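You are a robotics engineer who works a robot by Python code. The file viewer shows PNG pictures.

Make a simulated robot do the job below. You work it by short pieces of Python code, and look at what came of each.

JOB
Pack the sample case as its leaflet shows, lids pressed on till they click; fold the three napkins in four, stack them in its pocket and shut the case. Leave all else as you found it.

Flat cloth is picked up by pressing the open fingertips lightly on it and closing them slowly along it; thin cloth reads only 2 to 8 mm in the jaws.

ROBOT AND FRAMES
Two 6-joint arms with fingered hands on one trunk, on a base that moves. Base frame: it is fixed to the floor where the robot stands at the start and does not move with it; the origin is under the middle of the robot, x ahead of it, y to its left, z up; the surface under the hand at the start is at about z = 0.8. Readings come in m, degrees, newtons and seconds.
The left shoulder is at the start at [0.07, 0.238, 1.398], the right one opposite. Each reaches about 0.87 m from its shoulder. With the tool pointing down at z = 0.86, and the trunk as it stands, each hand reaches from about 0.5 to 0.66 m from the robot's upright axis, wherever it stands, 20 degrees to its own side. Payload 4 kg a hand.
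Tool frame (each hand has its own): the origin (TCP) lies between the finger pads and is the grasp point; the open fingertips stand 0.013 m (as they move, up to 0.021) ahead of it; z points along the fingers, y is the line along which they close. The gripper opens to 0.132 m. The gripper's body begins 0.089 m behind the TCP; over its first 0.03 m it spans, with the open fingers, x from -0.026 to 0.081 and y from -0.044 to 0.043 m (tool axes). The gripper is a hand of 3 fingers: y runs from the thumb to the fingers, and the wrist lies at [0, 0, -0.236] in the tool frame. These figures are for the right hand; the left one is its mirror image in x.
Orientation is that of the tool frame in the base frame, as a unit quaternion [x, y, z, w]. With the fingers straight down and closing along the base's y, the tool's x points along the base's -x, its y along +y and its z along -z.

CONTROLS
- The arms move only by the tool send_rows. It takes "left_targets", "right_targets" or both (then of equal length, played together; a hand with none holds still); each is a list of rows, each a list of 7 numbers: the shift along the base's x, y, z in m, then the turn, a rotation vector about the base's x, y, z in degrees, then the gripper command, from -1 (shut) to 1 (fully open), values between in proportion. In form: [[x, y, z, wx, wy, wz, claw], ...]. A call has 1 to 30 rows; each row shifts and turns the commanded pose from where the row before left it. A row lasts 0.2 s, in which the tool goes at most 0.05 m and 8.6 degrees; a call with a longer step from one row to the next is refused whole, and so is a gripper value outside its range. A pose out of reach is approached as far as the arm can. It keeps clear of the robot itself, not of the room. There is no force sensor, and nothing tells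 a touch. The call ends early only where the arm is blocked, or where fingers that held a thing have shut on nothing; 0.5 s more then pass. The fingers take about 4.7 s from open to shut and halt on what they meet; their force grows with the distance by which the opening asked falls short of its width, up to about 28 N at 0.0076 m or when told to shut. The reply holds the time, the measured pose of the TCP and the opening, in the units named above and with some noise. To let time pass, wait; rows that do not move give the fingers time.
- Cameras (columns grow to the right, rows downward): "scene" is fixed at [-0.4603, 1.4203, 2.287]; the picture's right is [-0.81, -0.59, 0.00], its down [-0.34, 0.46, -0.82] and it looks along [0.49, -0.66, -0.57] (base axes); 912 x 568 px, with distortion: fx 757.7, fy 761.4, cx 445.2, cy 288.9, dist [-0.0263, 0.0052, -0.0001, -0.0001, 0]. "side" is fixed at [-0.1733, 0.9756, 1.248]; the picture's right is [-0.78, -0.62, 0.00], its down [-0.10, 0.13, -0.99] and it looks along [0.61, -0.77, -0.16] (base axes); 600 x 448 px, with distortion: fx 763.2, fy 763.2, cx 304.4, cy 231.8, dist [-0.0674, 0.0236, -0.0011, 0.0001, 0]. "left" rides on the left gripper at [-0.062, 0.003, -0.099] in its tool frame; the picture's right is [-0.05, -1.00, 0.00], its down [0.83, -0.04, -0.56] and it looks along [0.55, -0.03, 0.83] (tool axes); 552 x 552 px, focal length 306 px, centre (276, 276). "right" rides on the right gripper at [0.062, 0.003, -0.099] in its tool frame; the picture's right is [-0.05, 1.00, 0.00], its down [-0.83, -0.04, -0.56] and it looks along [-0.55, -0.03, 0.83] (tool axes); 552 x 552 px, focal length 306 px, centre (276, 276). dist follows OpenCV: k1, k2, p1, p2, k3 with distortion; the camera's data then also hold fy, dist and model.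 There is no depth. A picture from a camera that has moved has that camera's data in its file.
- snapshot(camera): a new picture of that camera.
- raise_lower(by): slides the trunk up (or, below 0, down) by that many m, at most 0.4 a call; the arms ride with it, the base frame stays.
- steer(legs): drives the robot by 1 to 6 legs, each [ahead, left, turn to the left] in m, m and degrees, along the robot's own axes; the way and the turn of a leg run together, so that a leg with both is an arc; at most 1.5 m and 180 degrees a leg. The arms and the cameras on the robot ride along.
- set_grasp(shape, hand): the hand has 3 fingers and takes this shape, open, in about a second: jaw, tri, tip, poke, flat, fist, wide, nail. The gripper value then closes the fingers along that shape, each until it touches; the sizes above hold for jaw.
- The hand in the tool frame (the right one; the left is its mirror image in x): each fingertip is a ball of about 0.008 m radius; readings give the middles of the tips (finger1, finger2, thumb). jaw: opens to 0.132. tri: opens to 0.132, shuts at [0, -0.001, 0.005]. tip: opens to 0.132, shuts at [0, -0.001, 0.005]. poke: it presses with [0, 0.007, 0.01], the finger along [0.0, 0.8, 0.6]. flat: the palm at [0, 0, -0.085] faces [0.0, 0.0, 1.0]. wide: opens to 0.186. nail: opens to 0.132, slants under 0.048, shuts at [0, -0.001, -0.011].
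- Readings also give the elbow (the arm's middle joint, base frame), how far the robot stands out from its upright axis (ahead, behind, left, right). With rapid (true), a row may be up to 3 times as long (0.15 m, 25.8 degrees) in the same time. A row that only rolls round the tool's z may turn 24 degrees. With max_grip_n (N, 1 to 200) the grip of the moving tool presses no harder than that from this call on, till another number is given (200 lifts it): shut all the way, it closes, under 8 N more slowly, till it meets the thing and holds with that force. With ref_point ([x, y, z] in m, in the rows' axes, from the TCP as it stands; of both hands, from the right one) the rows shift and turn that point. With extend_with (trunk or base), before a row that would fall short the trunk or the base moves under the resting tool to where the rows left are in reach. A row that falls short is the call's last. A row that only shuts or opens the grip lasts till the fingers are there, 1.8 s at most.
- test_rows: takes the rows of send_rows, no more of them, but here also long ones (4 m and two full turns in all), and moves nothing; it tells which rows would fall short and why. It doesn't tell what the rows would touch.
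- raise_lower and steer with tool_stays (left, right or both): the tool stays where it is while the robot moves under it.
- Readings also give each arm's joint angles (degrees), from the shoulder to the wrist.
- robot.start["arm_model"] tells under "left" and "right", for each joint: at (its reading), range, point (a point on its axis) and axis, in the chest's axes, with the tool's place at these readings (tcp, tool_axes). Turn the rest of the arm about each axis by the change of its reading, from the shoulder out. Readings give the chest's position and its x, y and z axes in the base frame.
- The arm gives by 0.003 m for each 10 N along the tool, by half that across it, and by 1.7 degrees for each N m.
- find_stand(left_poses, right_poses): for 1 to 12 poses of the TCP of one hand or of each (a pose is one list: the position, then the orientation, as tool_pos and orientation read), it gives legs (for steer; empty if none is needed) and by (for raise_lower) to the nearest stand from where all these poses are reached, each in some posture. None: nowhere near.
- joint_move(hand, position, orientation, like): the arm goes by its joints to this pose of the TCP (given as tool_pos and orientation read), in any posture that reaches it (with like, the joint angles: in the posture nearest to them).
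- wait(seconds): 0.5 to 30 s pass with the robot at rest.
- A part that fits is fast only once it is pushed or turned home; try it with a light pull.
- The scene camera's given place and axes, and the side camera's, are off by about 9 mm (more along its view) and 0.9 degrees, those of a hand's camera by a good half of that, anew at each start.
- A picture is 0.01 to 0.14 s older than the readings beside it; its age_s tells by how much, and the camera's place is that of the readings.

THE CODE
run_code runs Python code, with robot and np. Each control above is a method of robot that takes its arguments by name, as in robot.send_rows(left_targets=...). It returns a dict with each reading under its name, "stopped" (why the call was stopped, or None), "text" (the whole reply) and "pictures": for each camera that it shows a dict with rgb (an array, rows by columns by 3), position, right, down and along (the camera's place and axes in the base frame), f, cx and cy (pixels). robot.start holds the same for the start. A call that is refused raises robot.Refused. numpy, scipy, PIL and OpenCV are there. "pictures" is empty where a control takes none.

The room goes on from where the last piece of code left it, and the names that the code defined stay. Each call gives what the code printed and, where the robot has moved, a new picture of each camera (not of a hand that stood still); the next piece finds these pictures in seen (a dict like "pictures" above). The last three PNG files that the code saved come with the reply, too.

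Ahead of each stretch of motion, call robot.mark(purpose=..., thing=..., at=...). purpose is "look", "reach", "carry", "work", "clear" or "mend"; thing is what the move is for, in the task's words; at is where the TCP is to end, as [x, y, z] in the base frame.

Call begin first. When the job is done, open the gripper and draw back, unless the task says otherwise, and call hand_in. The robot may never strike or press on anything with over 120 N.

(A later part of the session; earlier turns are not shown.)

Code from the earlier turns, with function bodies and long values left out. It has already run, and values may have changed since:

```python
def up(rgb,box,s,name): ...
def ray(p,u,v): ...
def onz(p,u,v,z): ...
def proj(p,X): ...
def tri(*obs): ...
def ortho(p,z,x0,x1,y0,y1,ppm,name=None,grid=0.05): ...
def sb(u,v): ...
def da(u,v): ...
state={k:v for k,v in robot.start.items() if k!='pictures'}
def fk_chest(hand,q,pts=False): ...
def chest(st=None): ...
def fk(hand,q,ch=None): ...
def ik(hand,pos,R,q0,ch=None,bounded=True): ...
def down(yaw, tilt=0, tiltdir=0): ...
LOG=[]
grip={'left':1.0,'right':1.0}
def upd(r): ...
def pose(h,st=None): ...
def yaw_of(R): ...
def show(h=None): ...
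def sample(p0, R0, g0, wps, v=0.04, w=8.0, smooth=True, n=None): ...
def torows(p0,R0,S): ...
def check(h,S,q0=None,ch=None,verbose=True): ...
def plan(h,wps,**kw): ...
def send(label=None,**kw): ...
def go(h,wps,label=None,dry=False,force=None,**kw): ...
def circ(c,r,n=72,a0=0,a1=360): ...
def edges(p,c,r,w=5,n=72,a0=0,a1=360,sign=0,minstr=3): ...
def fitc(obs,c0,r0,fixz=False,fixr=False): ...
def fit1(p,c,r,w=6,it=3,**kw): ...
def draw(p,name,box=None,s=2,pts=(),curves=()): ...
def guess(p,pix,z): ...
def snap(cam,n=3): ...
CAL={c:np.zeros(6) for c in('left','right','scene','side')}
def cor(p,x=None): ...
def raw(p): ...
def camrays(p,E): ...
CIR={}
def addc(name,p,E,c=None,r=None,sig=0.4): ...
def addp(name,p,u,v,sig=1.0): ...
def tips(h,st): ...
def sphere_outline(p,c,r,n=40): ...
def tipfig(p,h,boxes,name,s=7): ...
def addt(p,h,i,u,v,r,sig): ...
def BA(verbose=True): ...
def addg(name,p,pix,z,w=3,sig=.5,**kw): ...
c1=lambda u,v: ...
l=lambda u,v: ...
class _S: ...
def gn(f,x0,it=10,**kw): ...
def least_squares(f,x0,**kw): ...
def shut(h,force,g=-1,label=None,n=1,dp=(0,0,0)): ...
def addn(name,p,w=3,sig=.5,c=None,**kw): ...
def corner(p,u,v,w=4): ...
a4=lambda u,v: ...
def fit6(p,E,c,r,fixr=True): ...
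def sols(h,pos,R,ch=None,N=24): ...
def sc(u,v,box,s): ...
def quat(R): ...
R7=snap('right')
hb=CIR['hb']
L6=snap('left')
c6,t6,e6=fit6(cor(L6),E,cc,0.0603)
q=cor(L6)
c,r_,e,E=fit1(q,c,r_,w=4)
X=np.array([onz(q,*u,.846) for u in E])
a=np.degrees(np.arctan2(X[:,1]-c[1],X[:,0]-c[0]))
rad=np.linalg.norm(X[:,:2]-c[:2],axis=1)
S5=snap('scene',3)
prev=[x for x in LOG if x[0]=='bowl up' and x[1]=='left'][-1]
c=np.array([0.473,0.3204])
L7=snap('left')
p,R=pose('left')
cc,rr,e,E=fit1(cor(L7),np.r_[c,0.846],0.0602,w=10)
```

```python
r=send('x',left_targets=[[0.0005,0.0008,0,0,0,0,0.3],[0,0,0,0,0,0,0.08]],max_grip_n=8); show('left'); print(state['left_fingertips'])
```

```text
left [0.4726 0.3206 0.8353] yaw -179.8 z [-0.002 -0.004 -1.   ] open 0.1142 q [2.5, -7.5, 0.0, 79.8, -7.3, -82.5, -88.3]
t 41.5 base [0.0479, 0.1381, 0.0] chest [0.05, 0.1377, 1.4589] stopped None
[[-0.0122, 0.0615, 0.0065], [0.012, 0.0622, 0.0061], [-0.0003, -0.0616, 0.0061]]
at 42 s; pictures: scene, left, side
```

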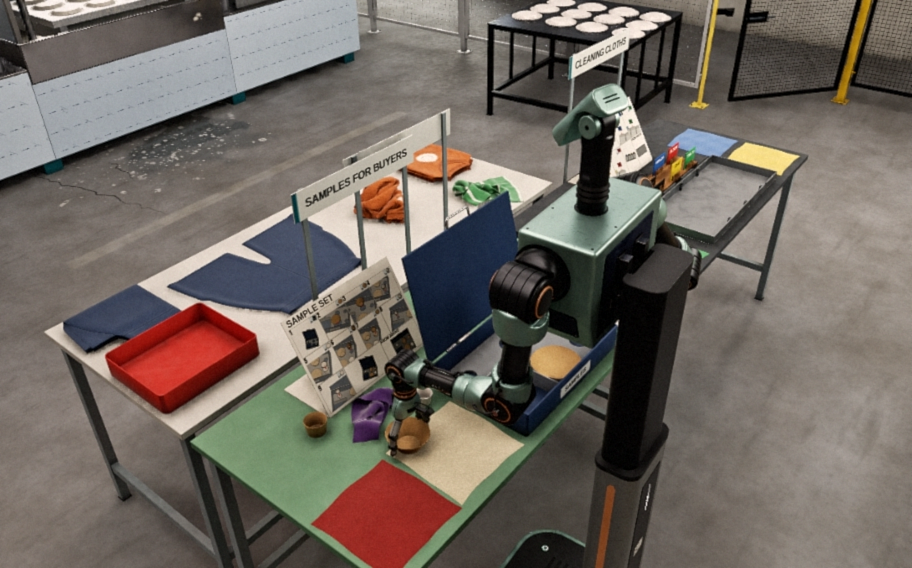

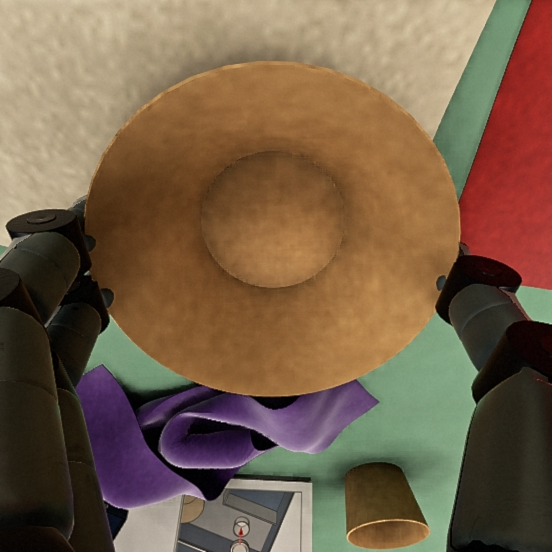

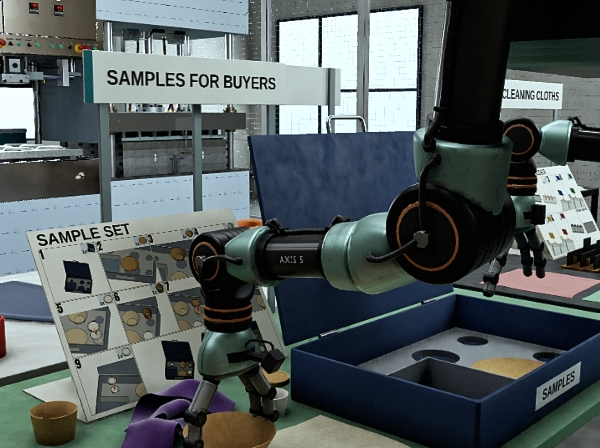

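```python
robot.mark(purpose='carry',thing='bowl',at=[hb[0],hb[1],0.842])
go('left',[dict(p=[0.4726,0.3208,0.85],R=down(180),v=0.01),dict(p=[0.468,0.335,0.95],v=0.03)],'bowl up'); print(state['left_fingertips'])
def inhand(h,dz,r,w=12):
    P_=snap(h); p,R=pose(h); cc,rr,e,E=fit1(cor(P_),p+[0,0,dz],r,w=w); c6,t6,e6=fit6(cor(P_),E,cc,r); print('in hand flat',(cc-p).round(4),round(rr,4),'| 6dof',(c6-p).round(4),t6.round(1),round(e6,2)); return P_,cc-p,c6-p,E
_=inhand('left',0.01,0.0603)
```

```text
left [0.4681 0.3352 0.95  ] yaw -179.8 z [-0.002  0.004 -1.   ] open 0.0979 q [0.8, -8.2, 0.0, 102.8, -8.6, -103.5, -91.5]
t 43.2 base [0.0479, 0.1381, 0.0] chest [0.05, 0.1377, 1.4589] stopped None
  off [ 0.0001  0.0002 -0.    ]
[[-0.012, 0.057, 0.0068], [0.0127, 0.0568, 0.0045], [0.0001, -0.0586, 0.0058]]
in hand flat [0.0017 0.0014 0.01  ] 0.061 | 6dof [0.0001 0.0012 0.0095] [-2.5 -0.1] 0.57
at 43 s; pictures: scene, left, side
```

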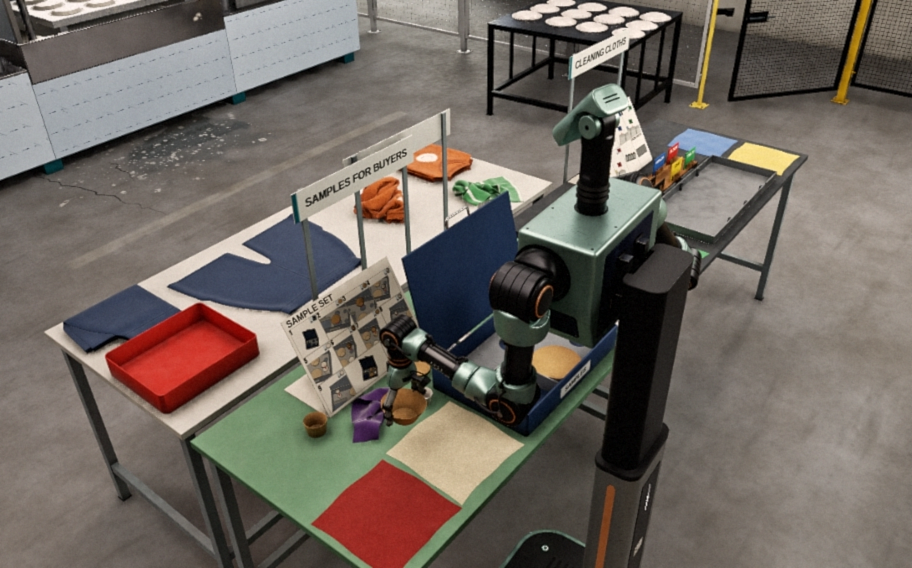

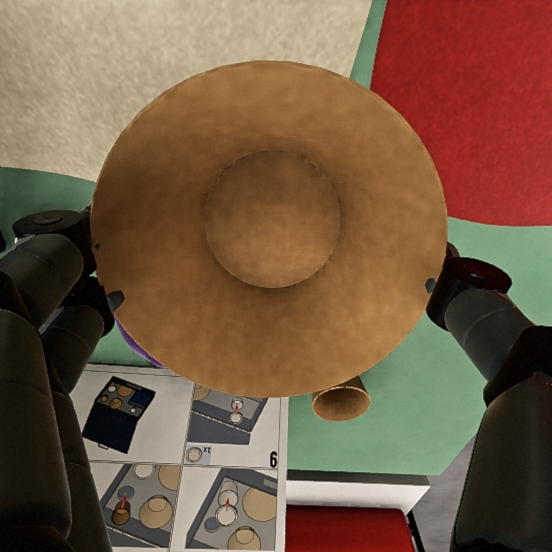

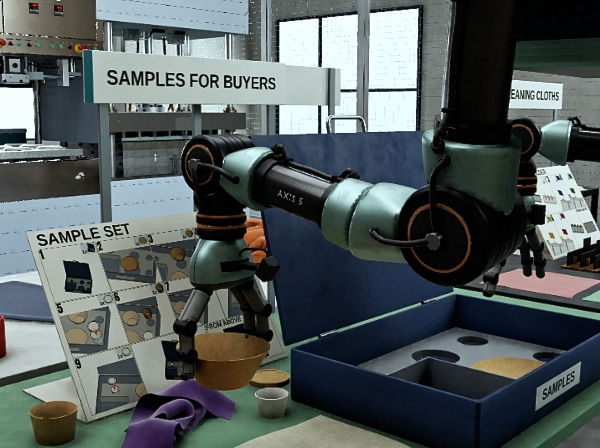

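```python
def drive(x,y,h=0,**kw):
    bx,by,bh=state['robot x, y, heading']; a=np.radians(bh); d=np.array([x-bx,y-by])
    dh=h-bh; 
    if abs(dh)>1:
        # a leg with a turn is an arc along the robot's own axes
        t=np.radians(dh); M=np.array([[np.sin(t),-(1-np.cos(t))],[1-np.cos(t),np.sin(t)]])/t
    else: M=np.eye(2)
    loc=np.array([[np.cos(a),np.sin(a)],[-np.sin(a),np.cos(a)]])@d; loc=np.linalg.solve(M,loc)
    r=upd(robot.steer(legs=[[float(loc[0]),float(loc[1]),float(dh)]],**kw)); show(); return r
drive(0.0,-0.385)
L8,*_=inhand('left',0.01,0.0603); R8=snap('right')
draw(cor(L8),'a.png',s=2,curves=[circ(CIR[n],CIR[n][3]) for n in('hb','hk','hs','hw')]+[circ([0.3048,-0.1766,0.8245],0.0758)])
draw(cor(R8),'b.png',s=2,curves=[circ(CIR[n],CIR[n][3]) for n in('wcup','wlid')])
```

```text
left [ 0.4197 -0.1817  0.9499] yaw -179.7 z [-0.002  0.004 -1.   ] open 0.0979 q [0.9, -8.2, 0.0, 102.7, -8.6, -103.5, -91.5]
right [ 0.2731 -0.6981  0.9695] yaw -179.5 z [ 0.  0. -1.] open 0.1639 q [-28.4, 32.3, 0.0, 128.1, 28.0, -94.8, 108.8]
t 46.8 base [0.0024, -0.3791, -0.4] chest [0.0023, -0.3807, 1.4589] stopped None
in hand flat [ 0.0016 -0.0003  0.01  ] 0.0605 | 6dof [-0.0001 -0.0002  0.0067] [-5.   0.9] 0.22
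at 47 s; pictures: scene, right, left, side, a.png, b.png
```

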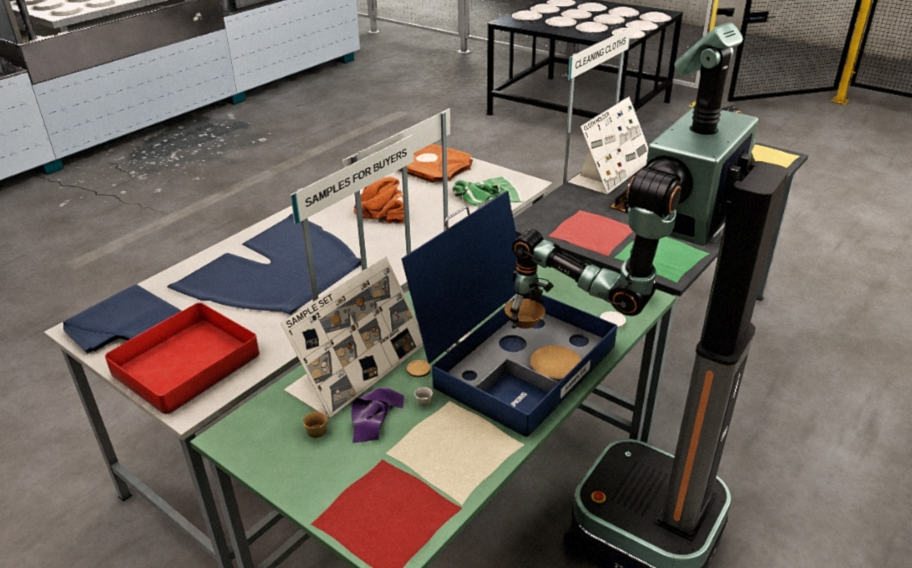

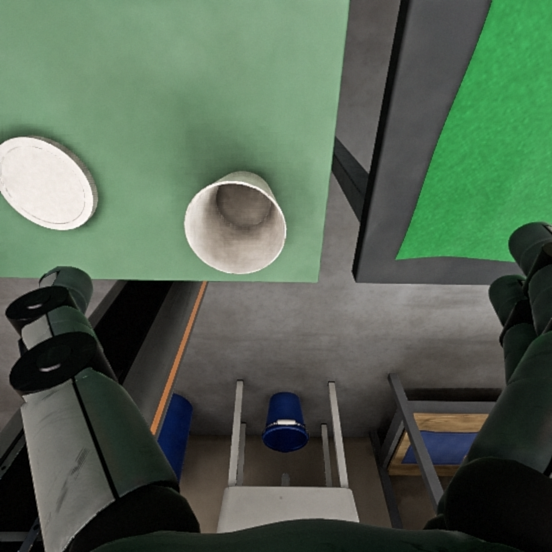

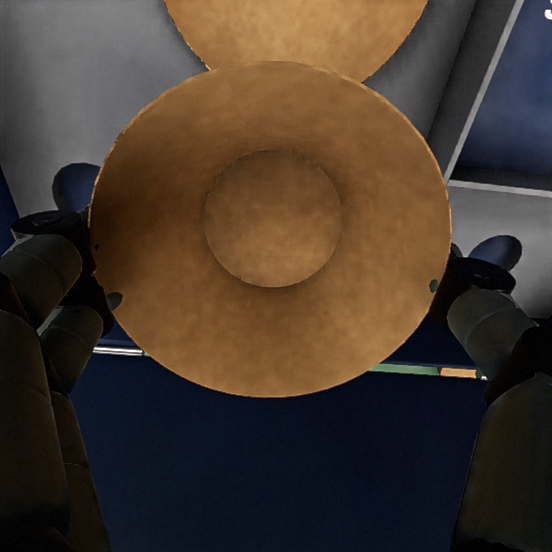

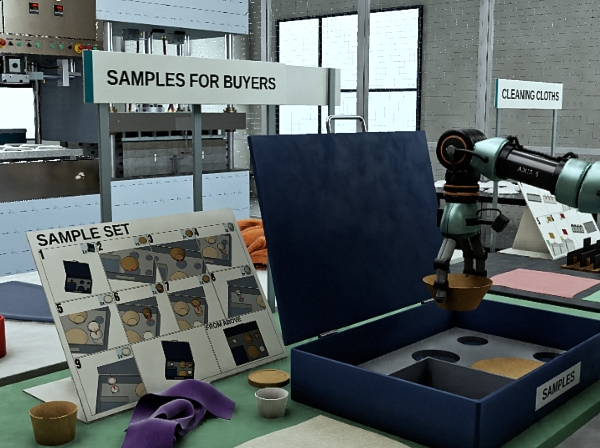

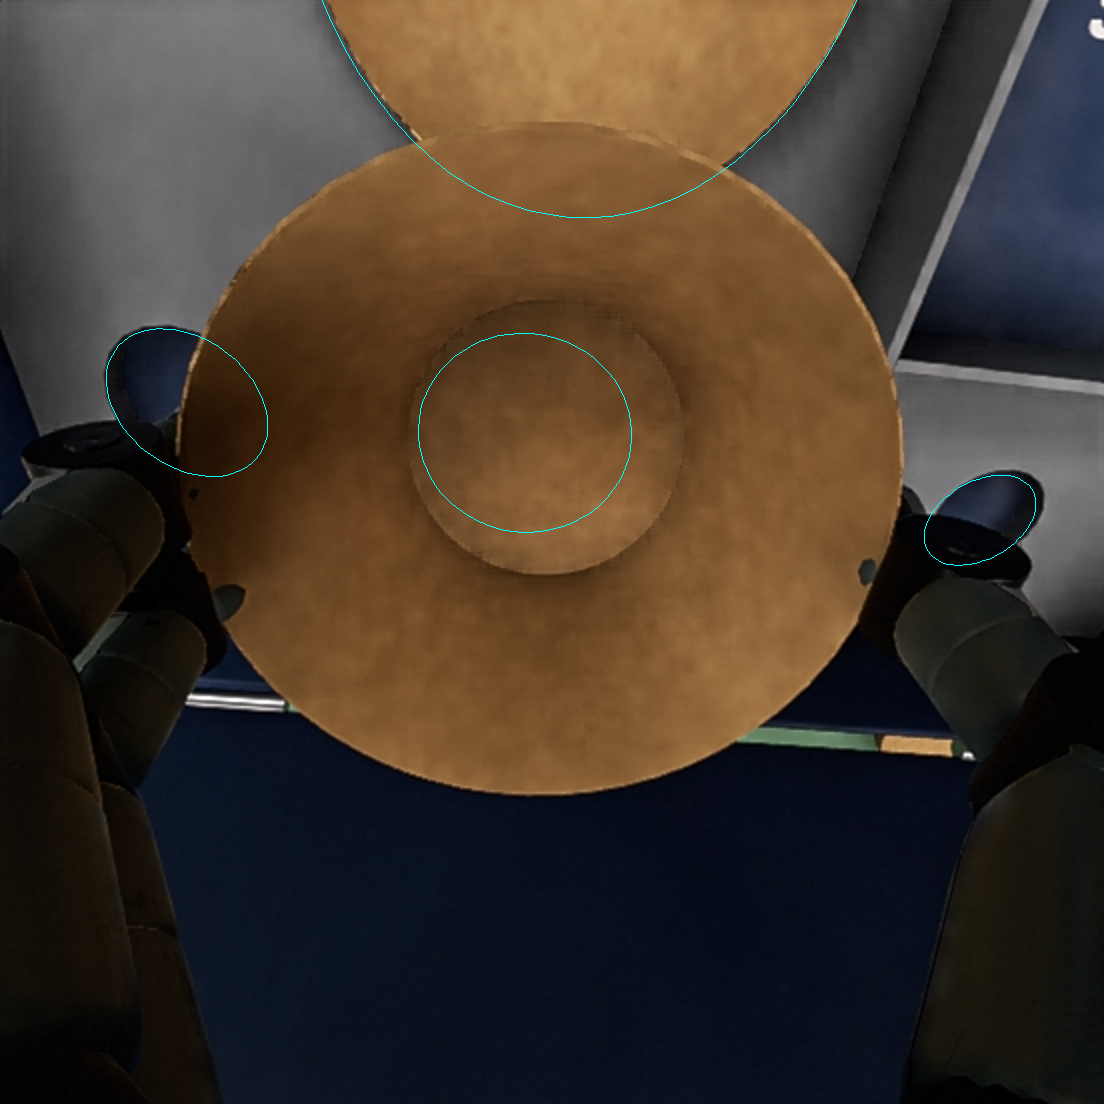

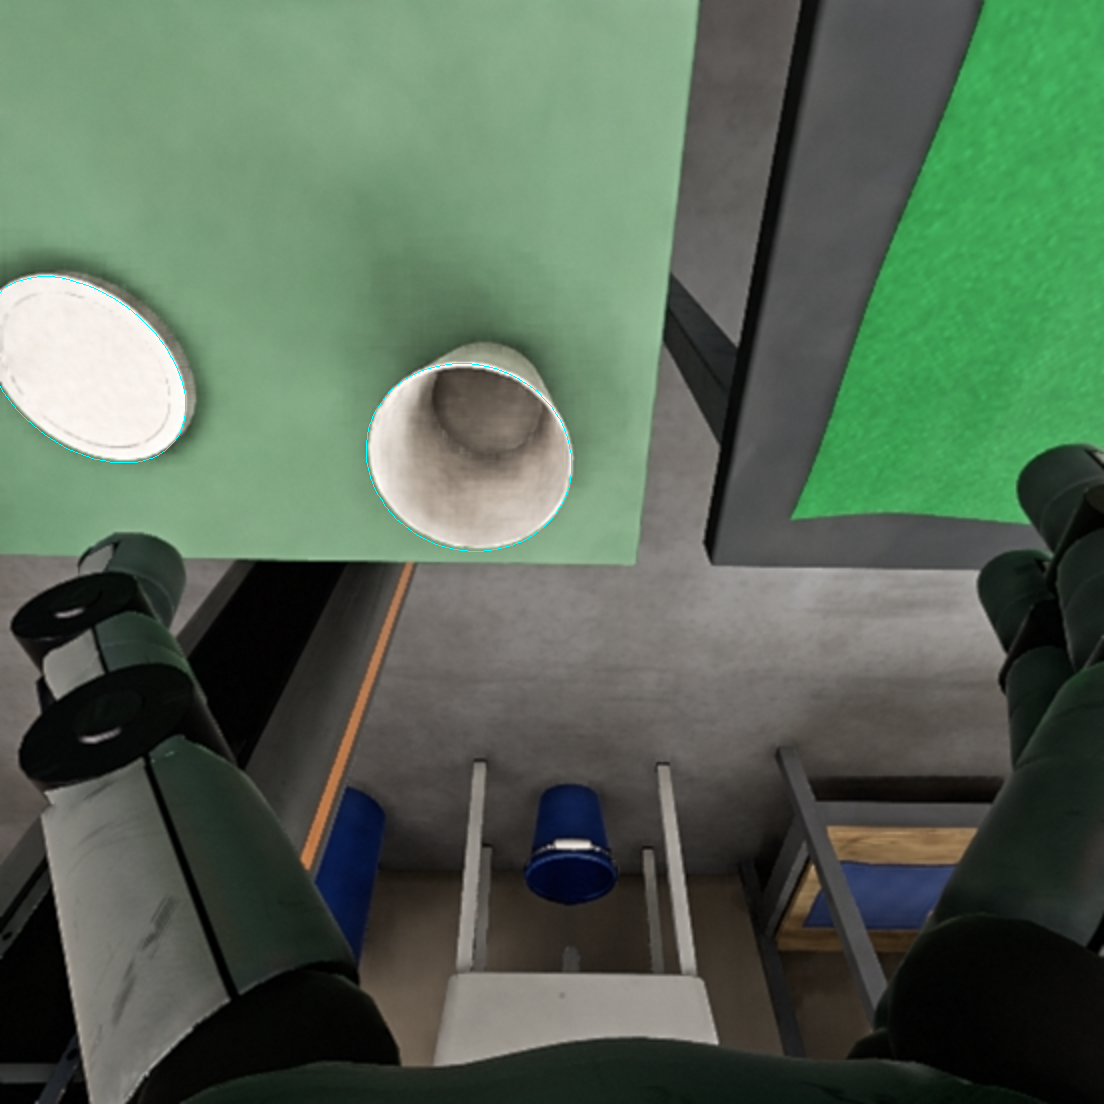

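```python
addn('wcup',R8,w=3); addn('wlid',R8,w=2,sign=-1,a0=-200,a1=20,it=1)
T=np.array([hb[0]-0.001,hb[1]+0.0003,0.840])
go('left',[dict(p=T+[-0.002,0,0.07],R=down(180)),dict(p=T+[0,0,0.02],v=0.03),dict(p=T,v=0.012)],'bowl in')
robot.mark(purpose='clear',thing='bowl',at=[0.40,-0.13,0.97])
send('x',left_targets=[[0,0,0,0,0,0,0.5]]); show('left')
L9=snap('left'); cc,rr,e,E=fit1(cor(L9),np.r_[hb[:2],0.85],0.0603,w=10); print(cc,rr,fit6(cor(L9),E,cc,0.0603))
```

```text
wcup right [ 0.0013 -0.0007  0.    ] 0.0381 0.08 59
wlid right [ 0.0013 -0.0008  0.    ] 0.041 0.06 69
left [ 0.4603 -0.1867  0.8401] yaw 179.9 z [-0.    -0.004 -1.   ] open 0.0979 q [9.0, -5.8, 0.0, 73.2, -5.5, -82.2, -88.5]
t 48.4 base [0.0024, -0.3791, -0.4] chest [0.0028, -0.3795, 1.4589] stopped None
  off [-0.0001  0.0011  0.0001]
left [ 0.4601 -0.1871  0.84  ] yaw 179.9 z [-0.    -0.004 -1.   ] open 0.138 q [9.0, -5.8, 0.0, 73.2, -5.6, -82.2, -88.5]
t 50.2 base [0.0024, -0.3792, -0.4] chest [0.0027, -0.3795, 1.4589] stopped None
[ 0.4605 -0.1889  0.85  ] 0.06049051538940986 (array([ 0.4601, -0.1886,  0.8499]), array([-0.6596,  0.3514]), np.float64(0.06993353367176075))
at 50 s; pictures: scene, left, side
```

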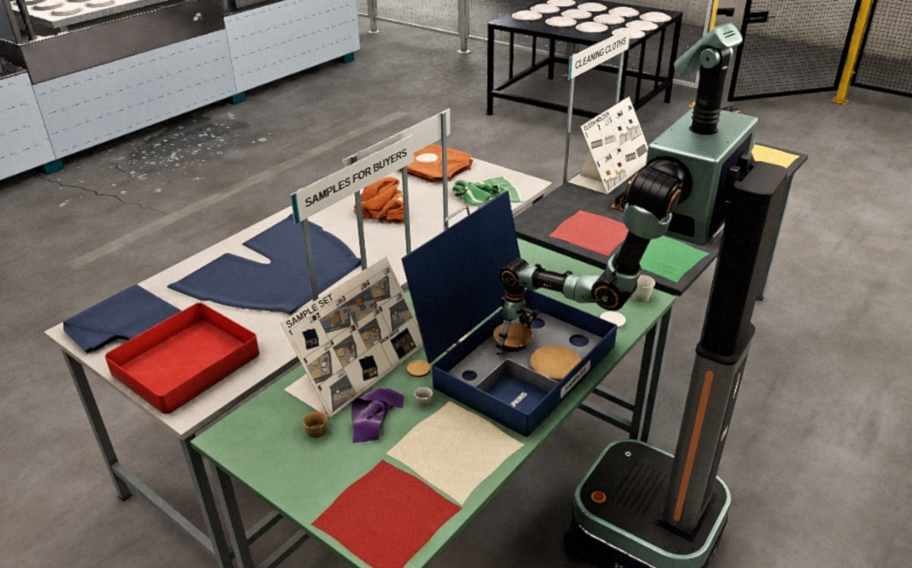

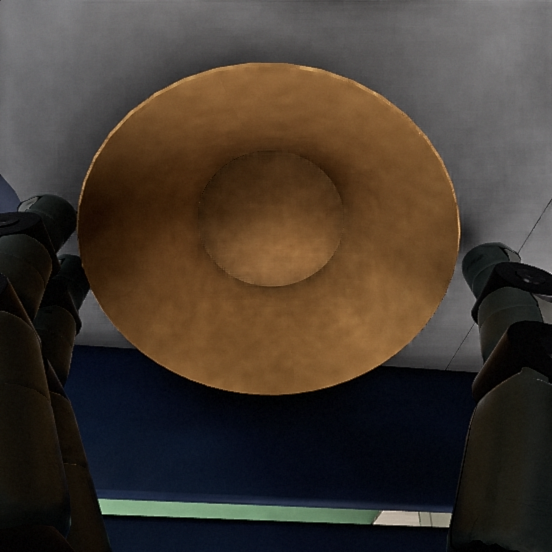

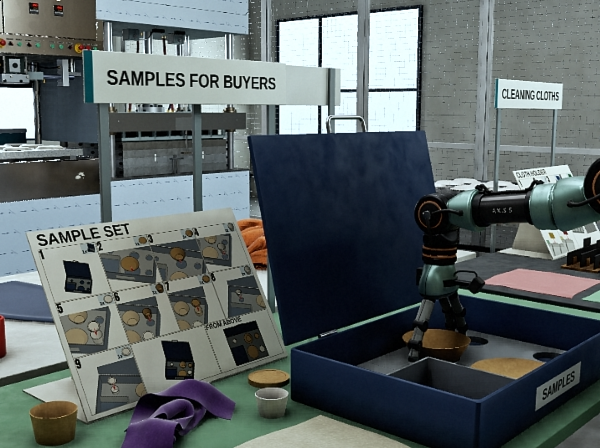

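```python
def go2(WL,WR,label=None,dry=False,force=None,**kw):
    SL,_=plan('left',WL,**kw); SR,_=plan('right',WR,**kw); n=max(len(SL),len(SR))
    if kw.get('pad') is None:
        SL,rl=plan('left',WL,n=n,**kw); SR,rr=plan('right',WR,n=n,**kw)
    if dry:
        check('left',SL); check('right',SR); print(robot.test_rows(left_targets=rl[:30],right_targets=rr[:30])['text']); return
    ex={'max_grip_n':force} if force else {}
    r=send(label,left_targets=rl,right_targets=rr,**ex); show(); print('  off',(pose('left')[0]-SL[-1][0]).round(4),(pose('right')[0]-SR[-1][0]).round(4)); return r
def G(w): return 2*w/0.132-1
BA(0); c=CIR['wcup']; print(c,CIR['wlid'])
WL=[dict(p=[0.46,-0.188,0.90],R=down(180),g=0.5),dict(p=[0.42,-0.11,0.98])]
WR=[dict(p=[c[0],c[1],0.915],R=down(-95),g=G(0.105)),dict(p=[c[0],c[1],0.855],R=down(-90),v=0.025,g=G(0.10))]
robot.mark(purpose='reach',thing='white cup',at=[c[0],c[1],0.855])
upd(robot.set_grasp(shape='jaw',hand='right')); grip['right']=1.0
go2(WL,WR,dry=True)
```

```text
[ 0.2433 -0.6582  0.8648  0.0382] [ 0.2652 -0.4844  0.8076  0.0411]
left n 14 maxerr 0.00 qmin [   2.   -7.    0.   74.   -7. -109.  -90.] qmax [  9.   7.   0. 107.   7. -83. -88.] end [   2.    7.    0.  107.    7. -109.  -88.]
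right n 14 maxerr 0.00 qmin [-32.  10.   0. 111.   9. -95.   4.] qmax [-28.  31.   0. 127.  27. -81. 104.] end [-30.  10.   0. 111.   9. -81.   4.]
every row is in reach
left fingertips at the last pose, as now bent (base frame): [[0.409, -0.187, 0.977], [0.433, -0.188, 0.977], [0.421, -0.032, 0.978]]
right fingertips at the last pose, as now bent (base frame): [[0.318, -0.645, 0.85], [0.317, -0.669, 0.85], [0.168, -0.657, 0.851]]
at 51 s; pictures: scene, right, side
```

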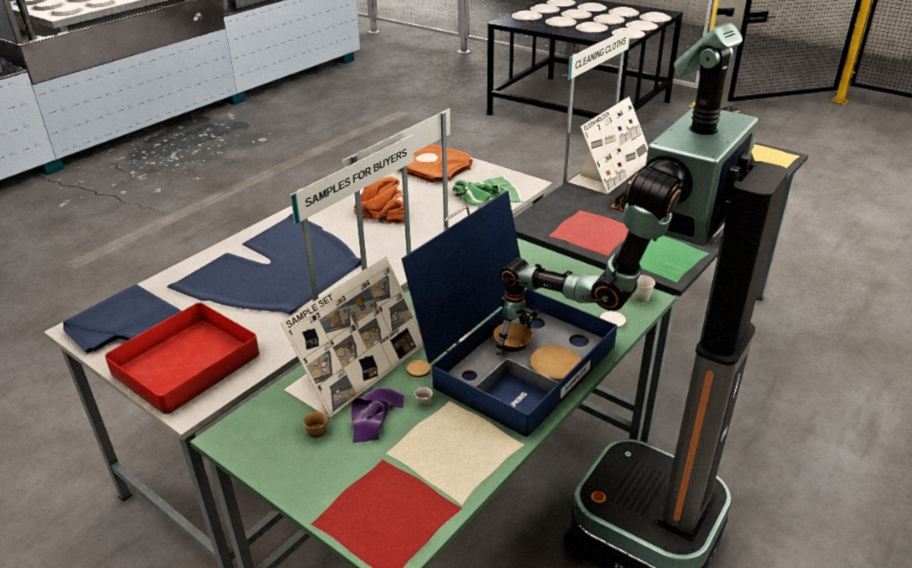

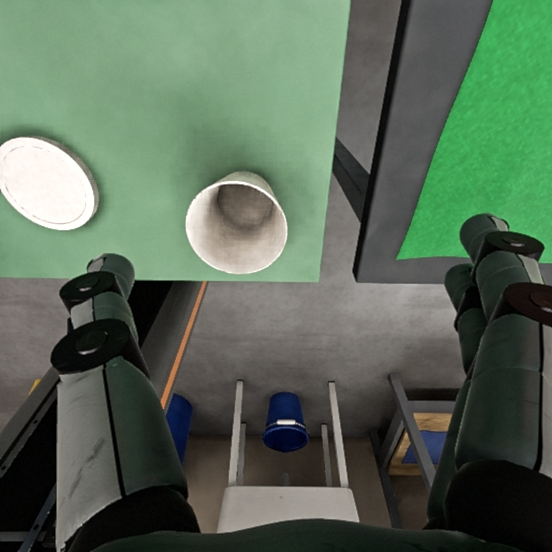

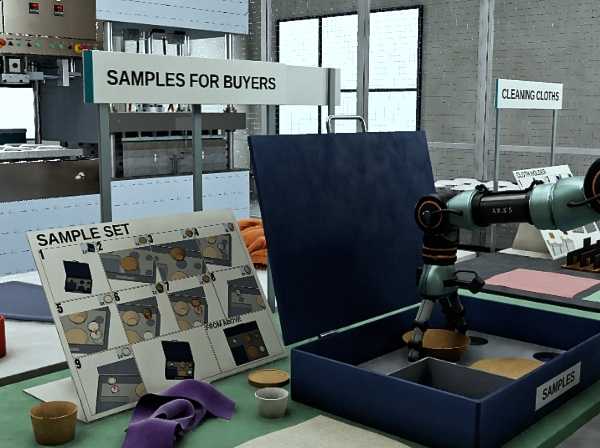

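```python
WR[-1]['p']=[c[0],c[1],0.861]
go2(WL,WR,'atwcup'); print(state['right_fingertips'])
R9,*_=inhand('right',0.004,0.0382,w=8)
L10=snap('left'); addn('hs',L10,sign=1); addn('hk',L10,sign=1)
```

```text
left [ 0.4208 -0.1098  0.9801] yaw -179.7 z [-0.     0.002 -1.   ] open 0.138 q [2.0, 6.9, 0.0, 107.2, 7.2, -109.0, -87.6]
right [ 0.2426 -0.6577  0.8613] yaw -90.2 z [ 0.     0.006 -1.   ] open 0.1 q [-31.0, 11.0, 0.0, 112.9, 9.9, -81.4, 4.3]
t 54.3 base [0.0024, -0.3792, -0.4] chest [0.0024, -0.3787, 1.4589] stopped None
  off [0.0008 0.0002 0.0001] [-0.0007  0.0005  0.0003]
[[0.012, 0.0567, 0.0053], [-0.0118, 0.0583, 0.005], [0.0004, -0.0578, 0.004]]
in hand flat [ 0.     -0.0011  0.004 ] 0.0378 | 6dof [ 0.     -0.0019  0.0032] [-0.  -0.7] 0.19
hs left [-0.0021  0.002   0.    ] 0.0231 0.01 72
hk left [-0.0004 -0.0008  0.    ] 0.0296 0.14 30
at 54 s; pictures: scene, right, left, side
```

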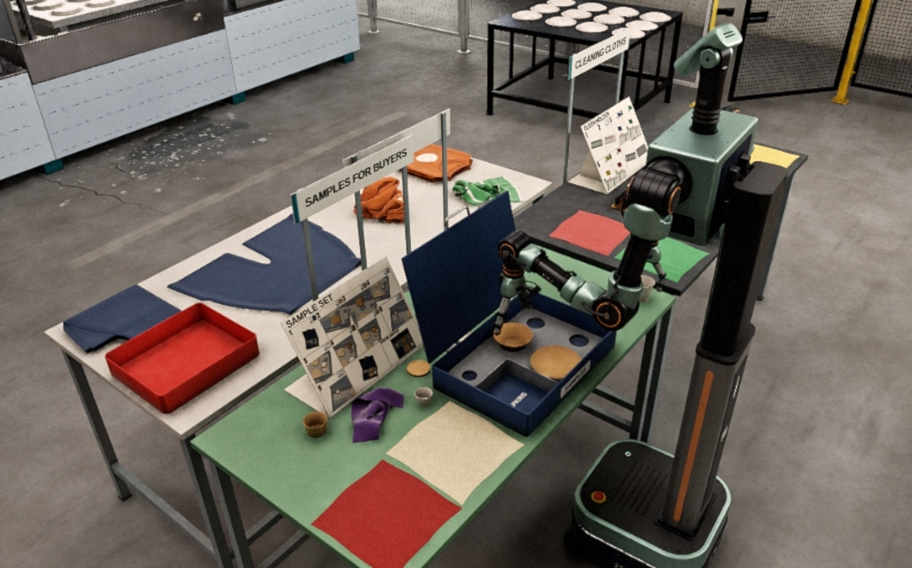

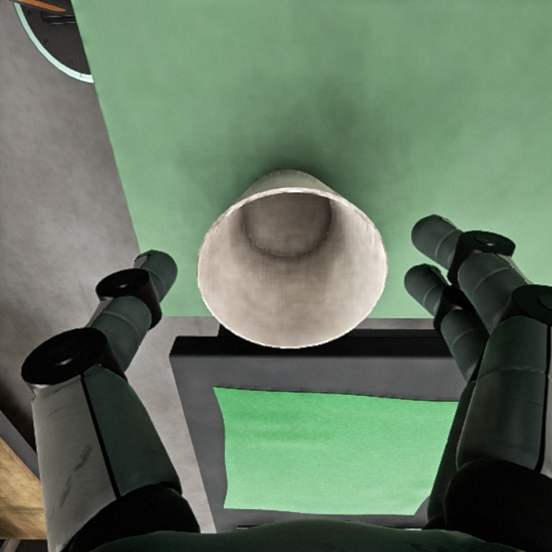

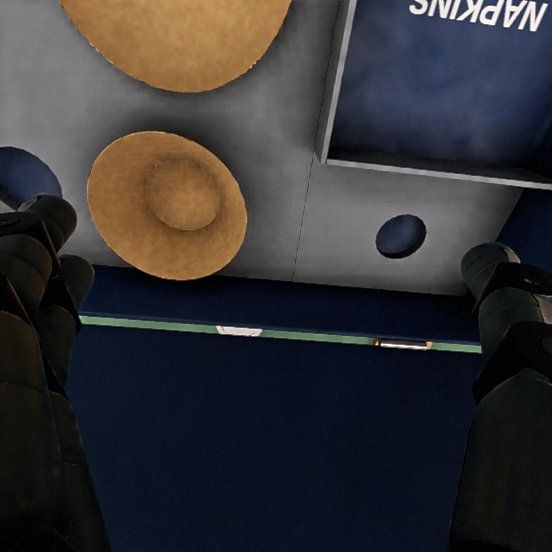

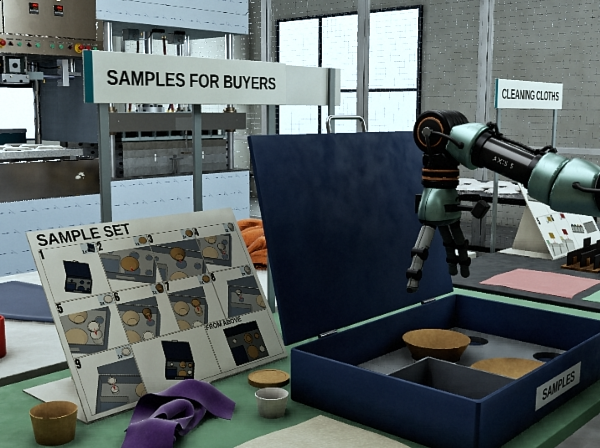

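```python
addn('wcup',R9,w=4)
r=send('x',right_targets=[[0,-0.0015,-0.005,0,0,0,G(0.088)],[0,0,0,0,0,0,G(0.062)]],max_grip_n=8); show('right'); print(state['right_fingertips'])
```

```text
wcup right [-0.0007 -0.0005  0.    ] 0.0383 0.12 67
right [ 0.2431 -0.6593  0.8563] yaw -90.1 z [ 0.     0.006 -1.   ] open 0.0615 q [-30.7, 11.1, 0.0, 111.7, 10.0, -80.5, 4.2]
t 56.3 base [0.0024, -0.3791, -0.4] chest [0.0023, -0.3787, 1.4589] stopped None
[[0.012, 0.0363, 0.0054], [-0.0114, 0.0363, 0.0045], [0.0003, -0.0441, 0.0044]]
at 56 s; pictures: scene, right, side
```

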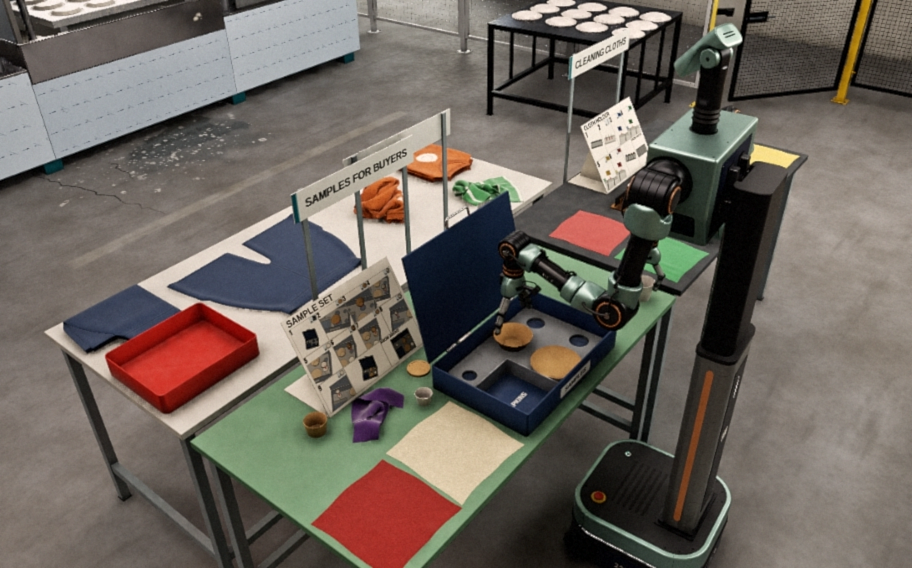

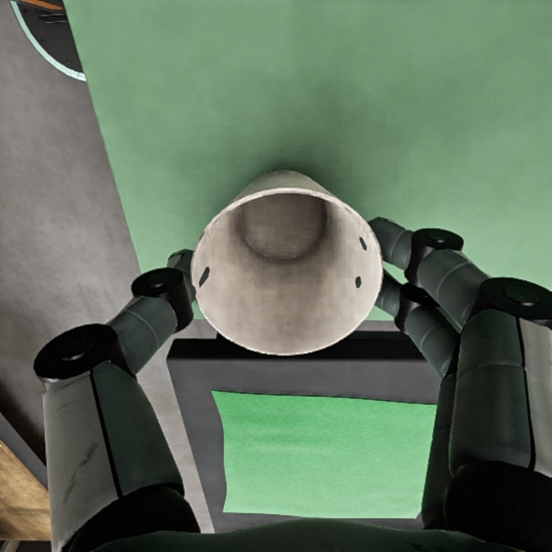

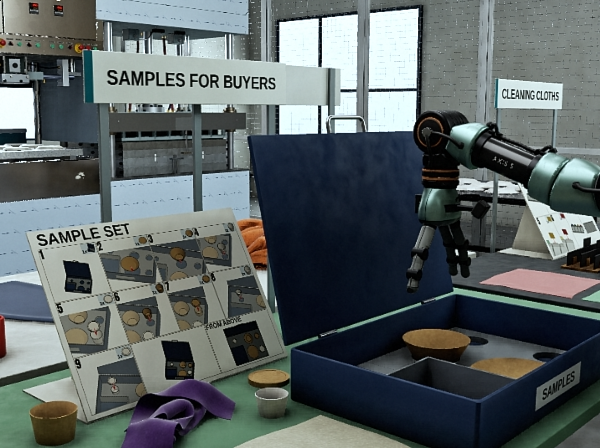

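```python
q=cor(R7); print('foam FR corner',onz(q,472,276,.816),'front@pocket',onz(q,177,274,.816),'right wall',onz(q,545,88,.816),'front top',onz(q,300,323,.883))
hw=CIR['hw']
robot.mark(purpose='carry',thing='white cup',at=[hw[0],hw[1],0.861])
go('right',[dict(p=[0.2431,-0.6593,0.875],R=down(-90),v=0.015),dict(p=[0.26,-0.665,0.95]),dict(p=[0.30,-0.675,0.968])],'wcup up')
drive(0.0,-0.065)
R10,f_,s_,E=inhand('right',0.0085,0.0382,w=8)
draw(cor(R10),'a.png',s=2,pts=[E],curves=[circ(CIR[n],CIR[n][3]) for n in('hw','hk','wlid')])
```

```text
foam FR corner [ 0.2086 -0.3668  0.816 ] front@pocket [ 0.2228 -0.0679  0.816 ] right wall [ 0.3713 -0.3684  0.816 ] front top [ 0.2128 -0.1883  0.883 ]
right [ 0.2991 -0.6753  0.9679] yaw -89.7 z [ 0.    -0.006 -1.   ] open 0.0629 q [-21.6, 20.6, 0.0, 125.2, 19.2, -101.6, 11.6]
t 58.1 base [0.0024, -0.3791, -0.4] chest [0.0021, -0.3788, 1.4589] stopped None
  off [-0.0009 -0.0003 -0.0001]
left [0.4098 0.2105 0.9795] yaw -178.9 z [-0.002 -0.    -1.   ] open 0.138 q [2.0, 6.9, 0.0, 107.2, 7.2, -109.0, -87.6]
right [ 0.2974 -0.3563  0.9682] yaw -88.8 z [ 0.001 -0.007 -1.   ] open 0.0629 q [-21.6, 20.6, 0.0, 125.2, 19.2, -101.6, 11.5]
t 60.7 base [-0.0048, -0.0642, 0.8] chest [-0.0041, -0.064, 1.4589] stopped None
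in hand flat [-0.0025 -0.0001  0.0085] 0.0373 | 6dof [-0.0022 -0.0022  0.005 ] [1.2 2. ] 0.41
at 61 s; pictures: scene, right, left, side, a.png
```

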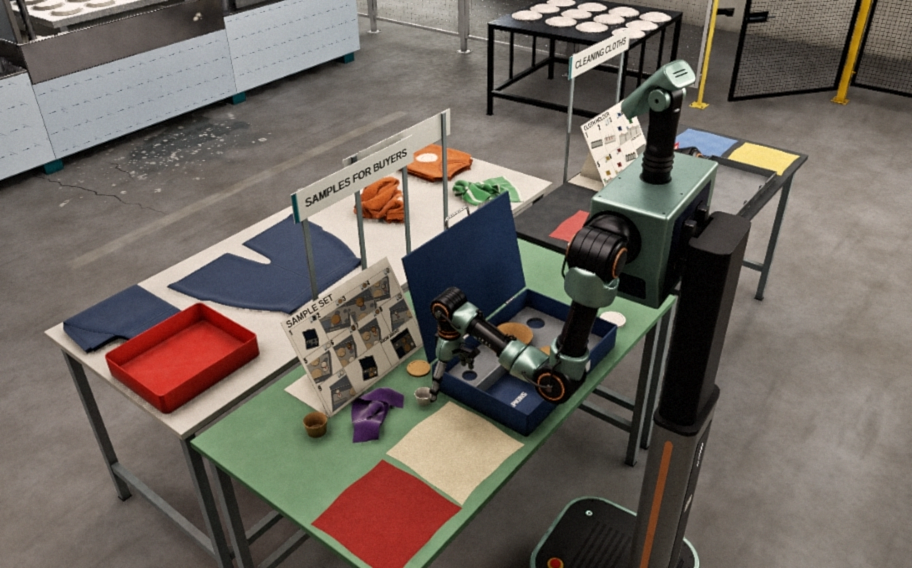

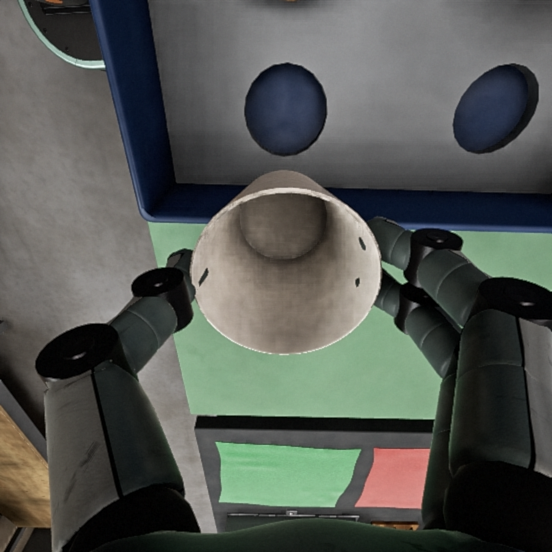

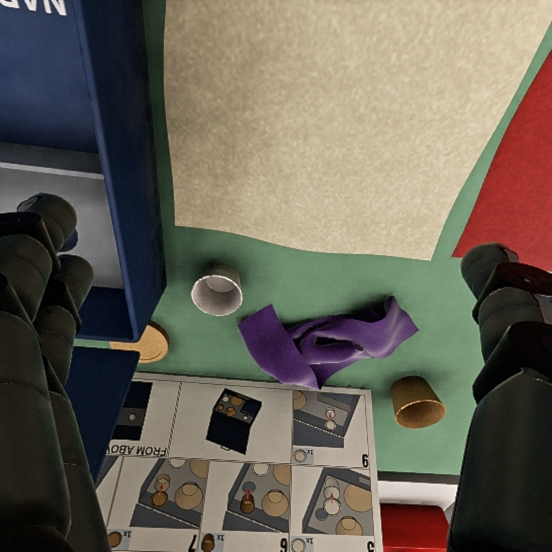

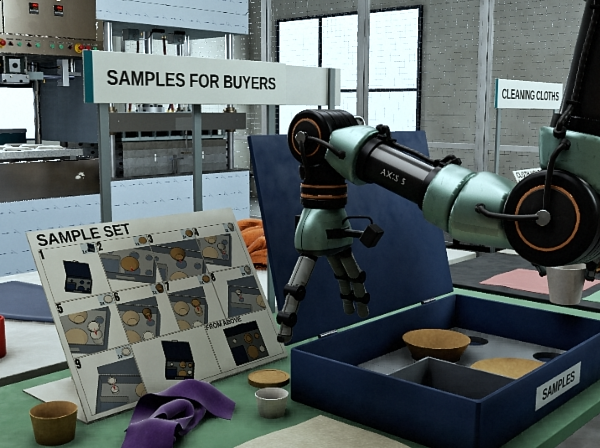

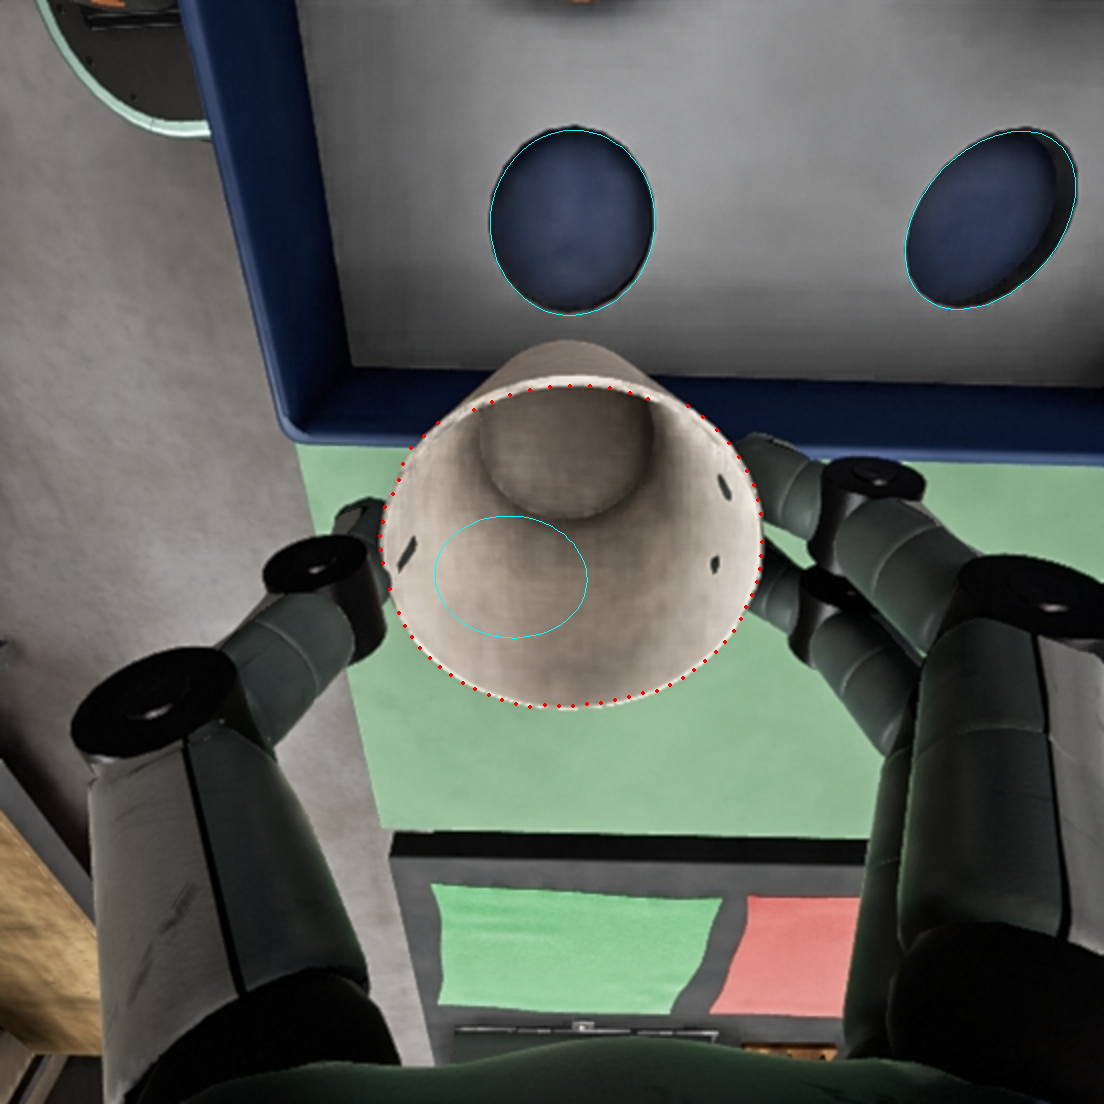

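```python
addn('hw',R10,sign=1); addn('hk',R10,sign=1)
L11=snap('left'); addn('scup',L11,w=2); addn('kcup',L11,w=2)
BA(0); hw=CIR['hw']; print(hw,CIR['hk'],CIR['hs'],CIR['wlid'],CIR['scup'],CIR['kcup'],CAL)
T=np.array([hw[0]+0.0025,hw[1]+0.0005,0.8615])
go('right',[dict(p=T+[0,-0.002,0.075],R=down(-90)),dict(p=T+[0,0,0.025],v=0.03),dict(p=T,v=0.012)],'wcup in')
robot.mark(purpose='clear',thing='white cup',at=[T[0],T[1],0.93])
send('x',right_targets=[[0,0,0,0,0,0,G(0.094)]]); show('right')
R11,f_,s_,E=inhand('right',0.0085,0.0382,w=8)
```

```text
hw right [-0.0006  0.0013  0.    ] 0.0307 0.15 72
hk right [0.    0.001 0.   ] 0.0295 0.01 72
scup left [-0.0006  0.0017  0.    ] 0.0256 0.25 69
kcup left [0.0003 0.0022 0.    ] 0.0305 0.02 67
[ 0.299  -0.3145  0.8157  0.0306] [ 0.4539 -0.3177  0.816   0.0294] [0.4869 0.0113 0.816  0.0229] [ 0.2647 -0.4844  0.8077  0.0411] [0.5413 0.1615 0.8317 0.0256] [0.711  0.4217 0.8433 0.0313] {'left': array([-0.202 ,  1.3955,  8.4789, -0.1578,  0.1616,  0.2588]), 'right': array([-6.0594, -1.5001, -8.2391, -0.0782, -0.0915, -0.3785]), 'scene': array([ 5.7112,  3.9496, 11.4355,  0.594 ,  0.0745,  1.3984]), 'side': array([ 0.5698,  1.4041,  2.8636,  0.2951, -0.2191, -0.1999])}
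right [ 0.3015 -0.3152  0.8612] yaw -90.2 z [-0.003  0.    -1.   ] open 0.0629 q [-19.8, 3.7, 0.0, 106.2, 3.5, -86.3, 2.0]
t 62.4 base [-0.0047, -0.0642, 0.8] chest [-0.0041, -0.0655, 1.4589] stopped None
  off [ 0.     -0.0012 -0.0003]
right [ 0.3015 -0.3149  0.8617] yaw -90.2 z [ 0.     0.003 -1.   ] open 0.0925 q [-19.9, 3.7, 0.0, 106.3, 3.5, -86.3, 2.0]
t 64.0 base [-0.0047, -0.0642, 0.8] chest [-0.0041, -0.0652, 1.4589] stopped None
in hand flat [-0.0024  0.0005  0.0085] 0.0382 | 6dof [-0.0024  0.0004  0.0081] [0.1 0.7] 0.05
at 64 s; pictures: scene, right, side
```

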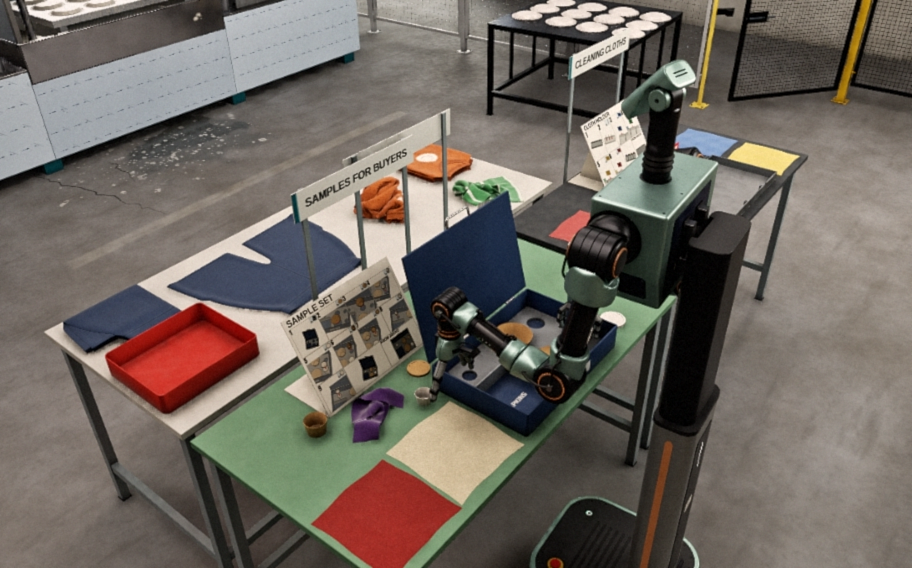

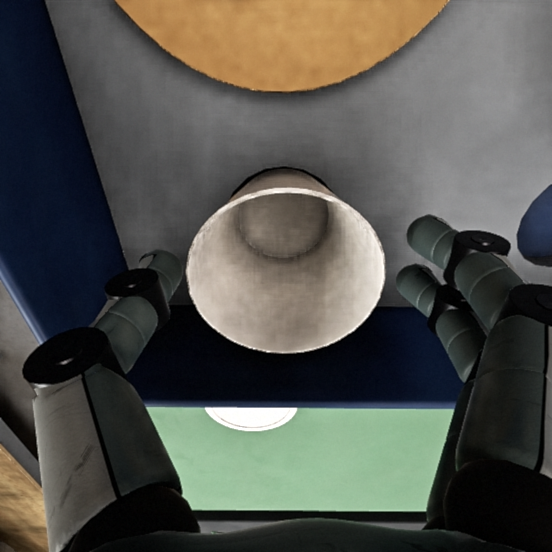

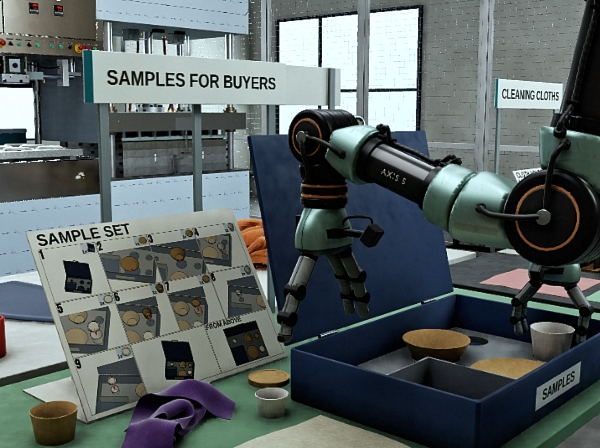

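```python
wc=np.r_[(pose('right')[0]+f_)[:2],0.870]; print(wc)
c=CIR['wlid']
robot.mark(purpose='reach',thing='white lid',at=[c[0],c[1],0.812])
go('right',[dict(p=[0.300,-0.315,0.915],R=down(-90),g=G(0.096)),dict(p=[0.285,-0.39,0.93],g=G(0.104)),dict(p=[c[0],c[1]+0.01,0.89]),dict(p=[c[0],c[1],0.84]),dict(p=[c[0],c[1],0.814],v=0.015)],'atwlid'); print(state['right_fingertips'])
R12,f_,s_,E=inhand('right',0.8077-pose('right')[0][2],0.0411,w=5)
draw(cor(R12),'a.png',(100,130,480,360),3.5,pts=[E])
```

```text
[ 0.2991 -0.3144  0.87  ]
right [ 0.2651 -0.4846  0.8136] yaw -90.0 z [ 0.001  0.001 -1.   ] open 0.1034 q [-24.6, 32.5, 0.0, 91.0, 32.3, -66.1, 1.5]
t 66.4 base [-0.0047, -0.0642, 0.8] chest [-0.0044, -0.0662, 1.459] stopped None
  off [ 0.0004 -0.0002 -0.0004]
[[0.0125, 0.0602, 0.005], [-0.0117, 0.0603, 0.0059], [-0.0004, -0.0597, 0.0048]]
in hand flat [-0.0002 -0.0005 -0.0059] 0.0411 | 6dof [-0.0002 -0.0006 -0.006 ] [-0.   0.1] 0.02
at 66 s; pictures: scene, right, side, a.png
```

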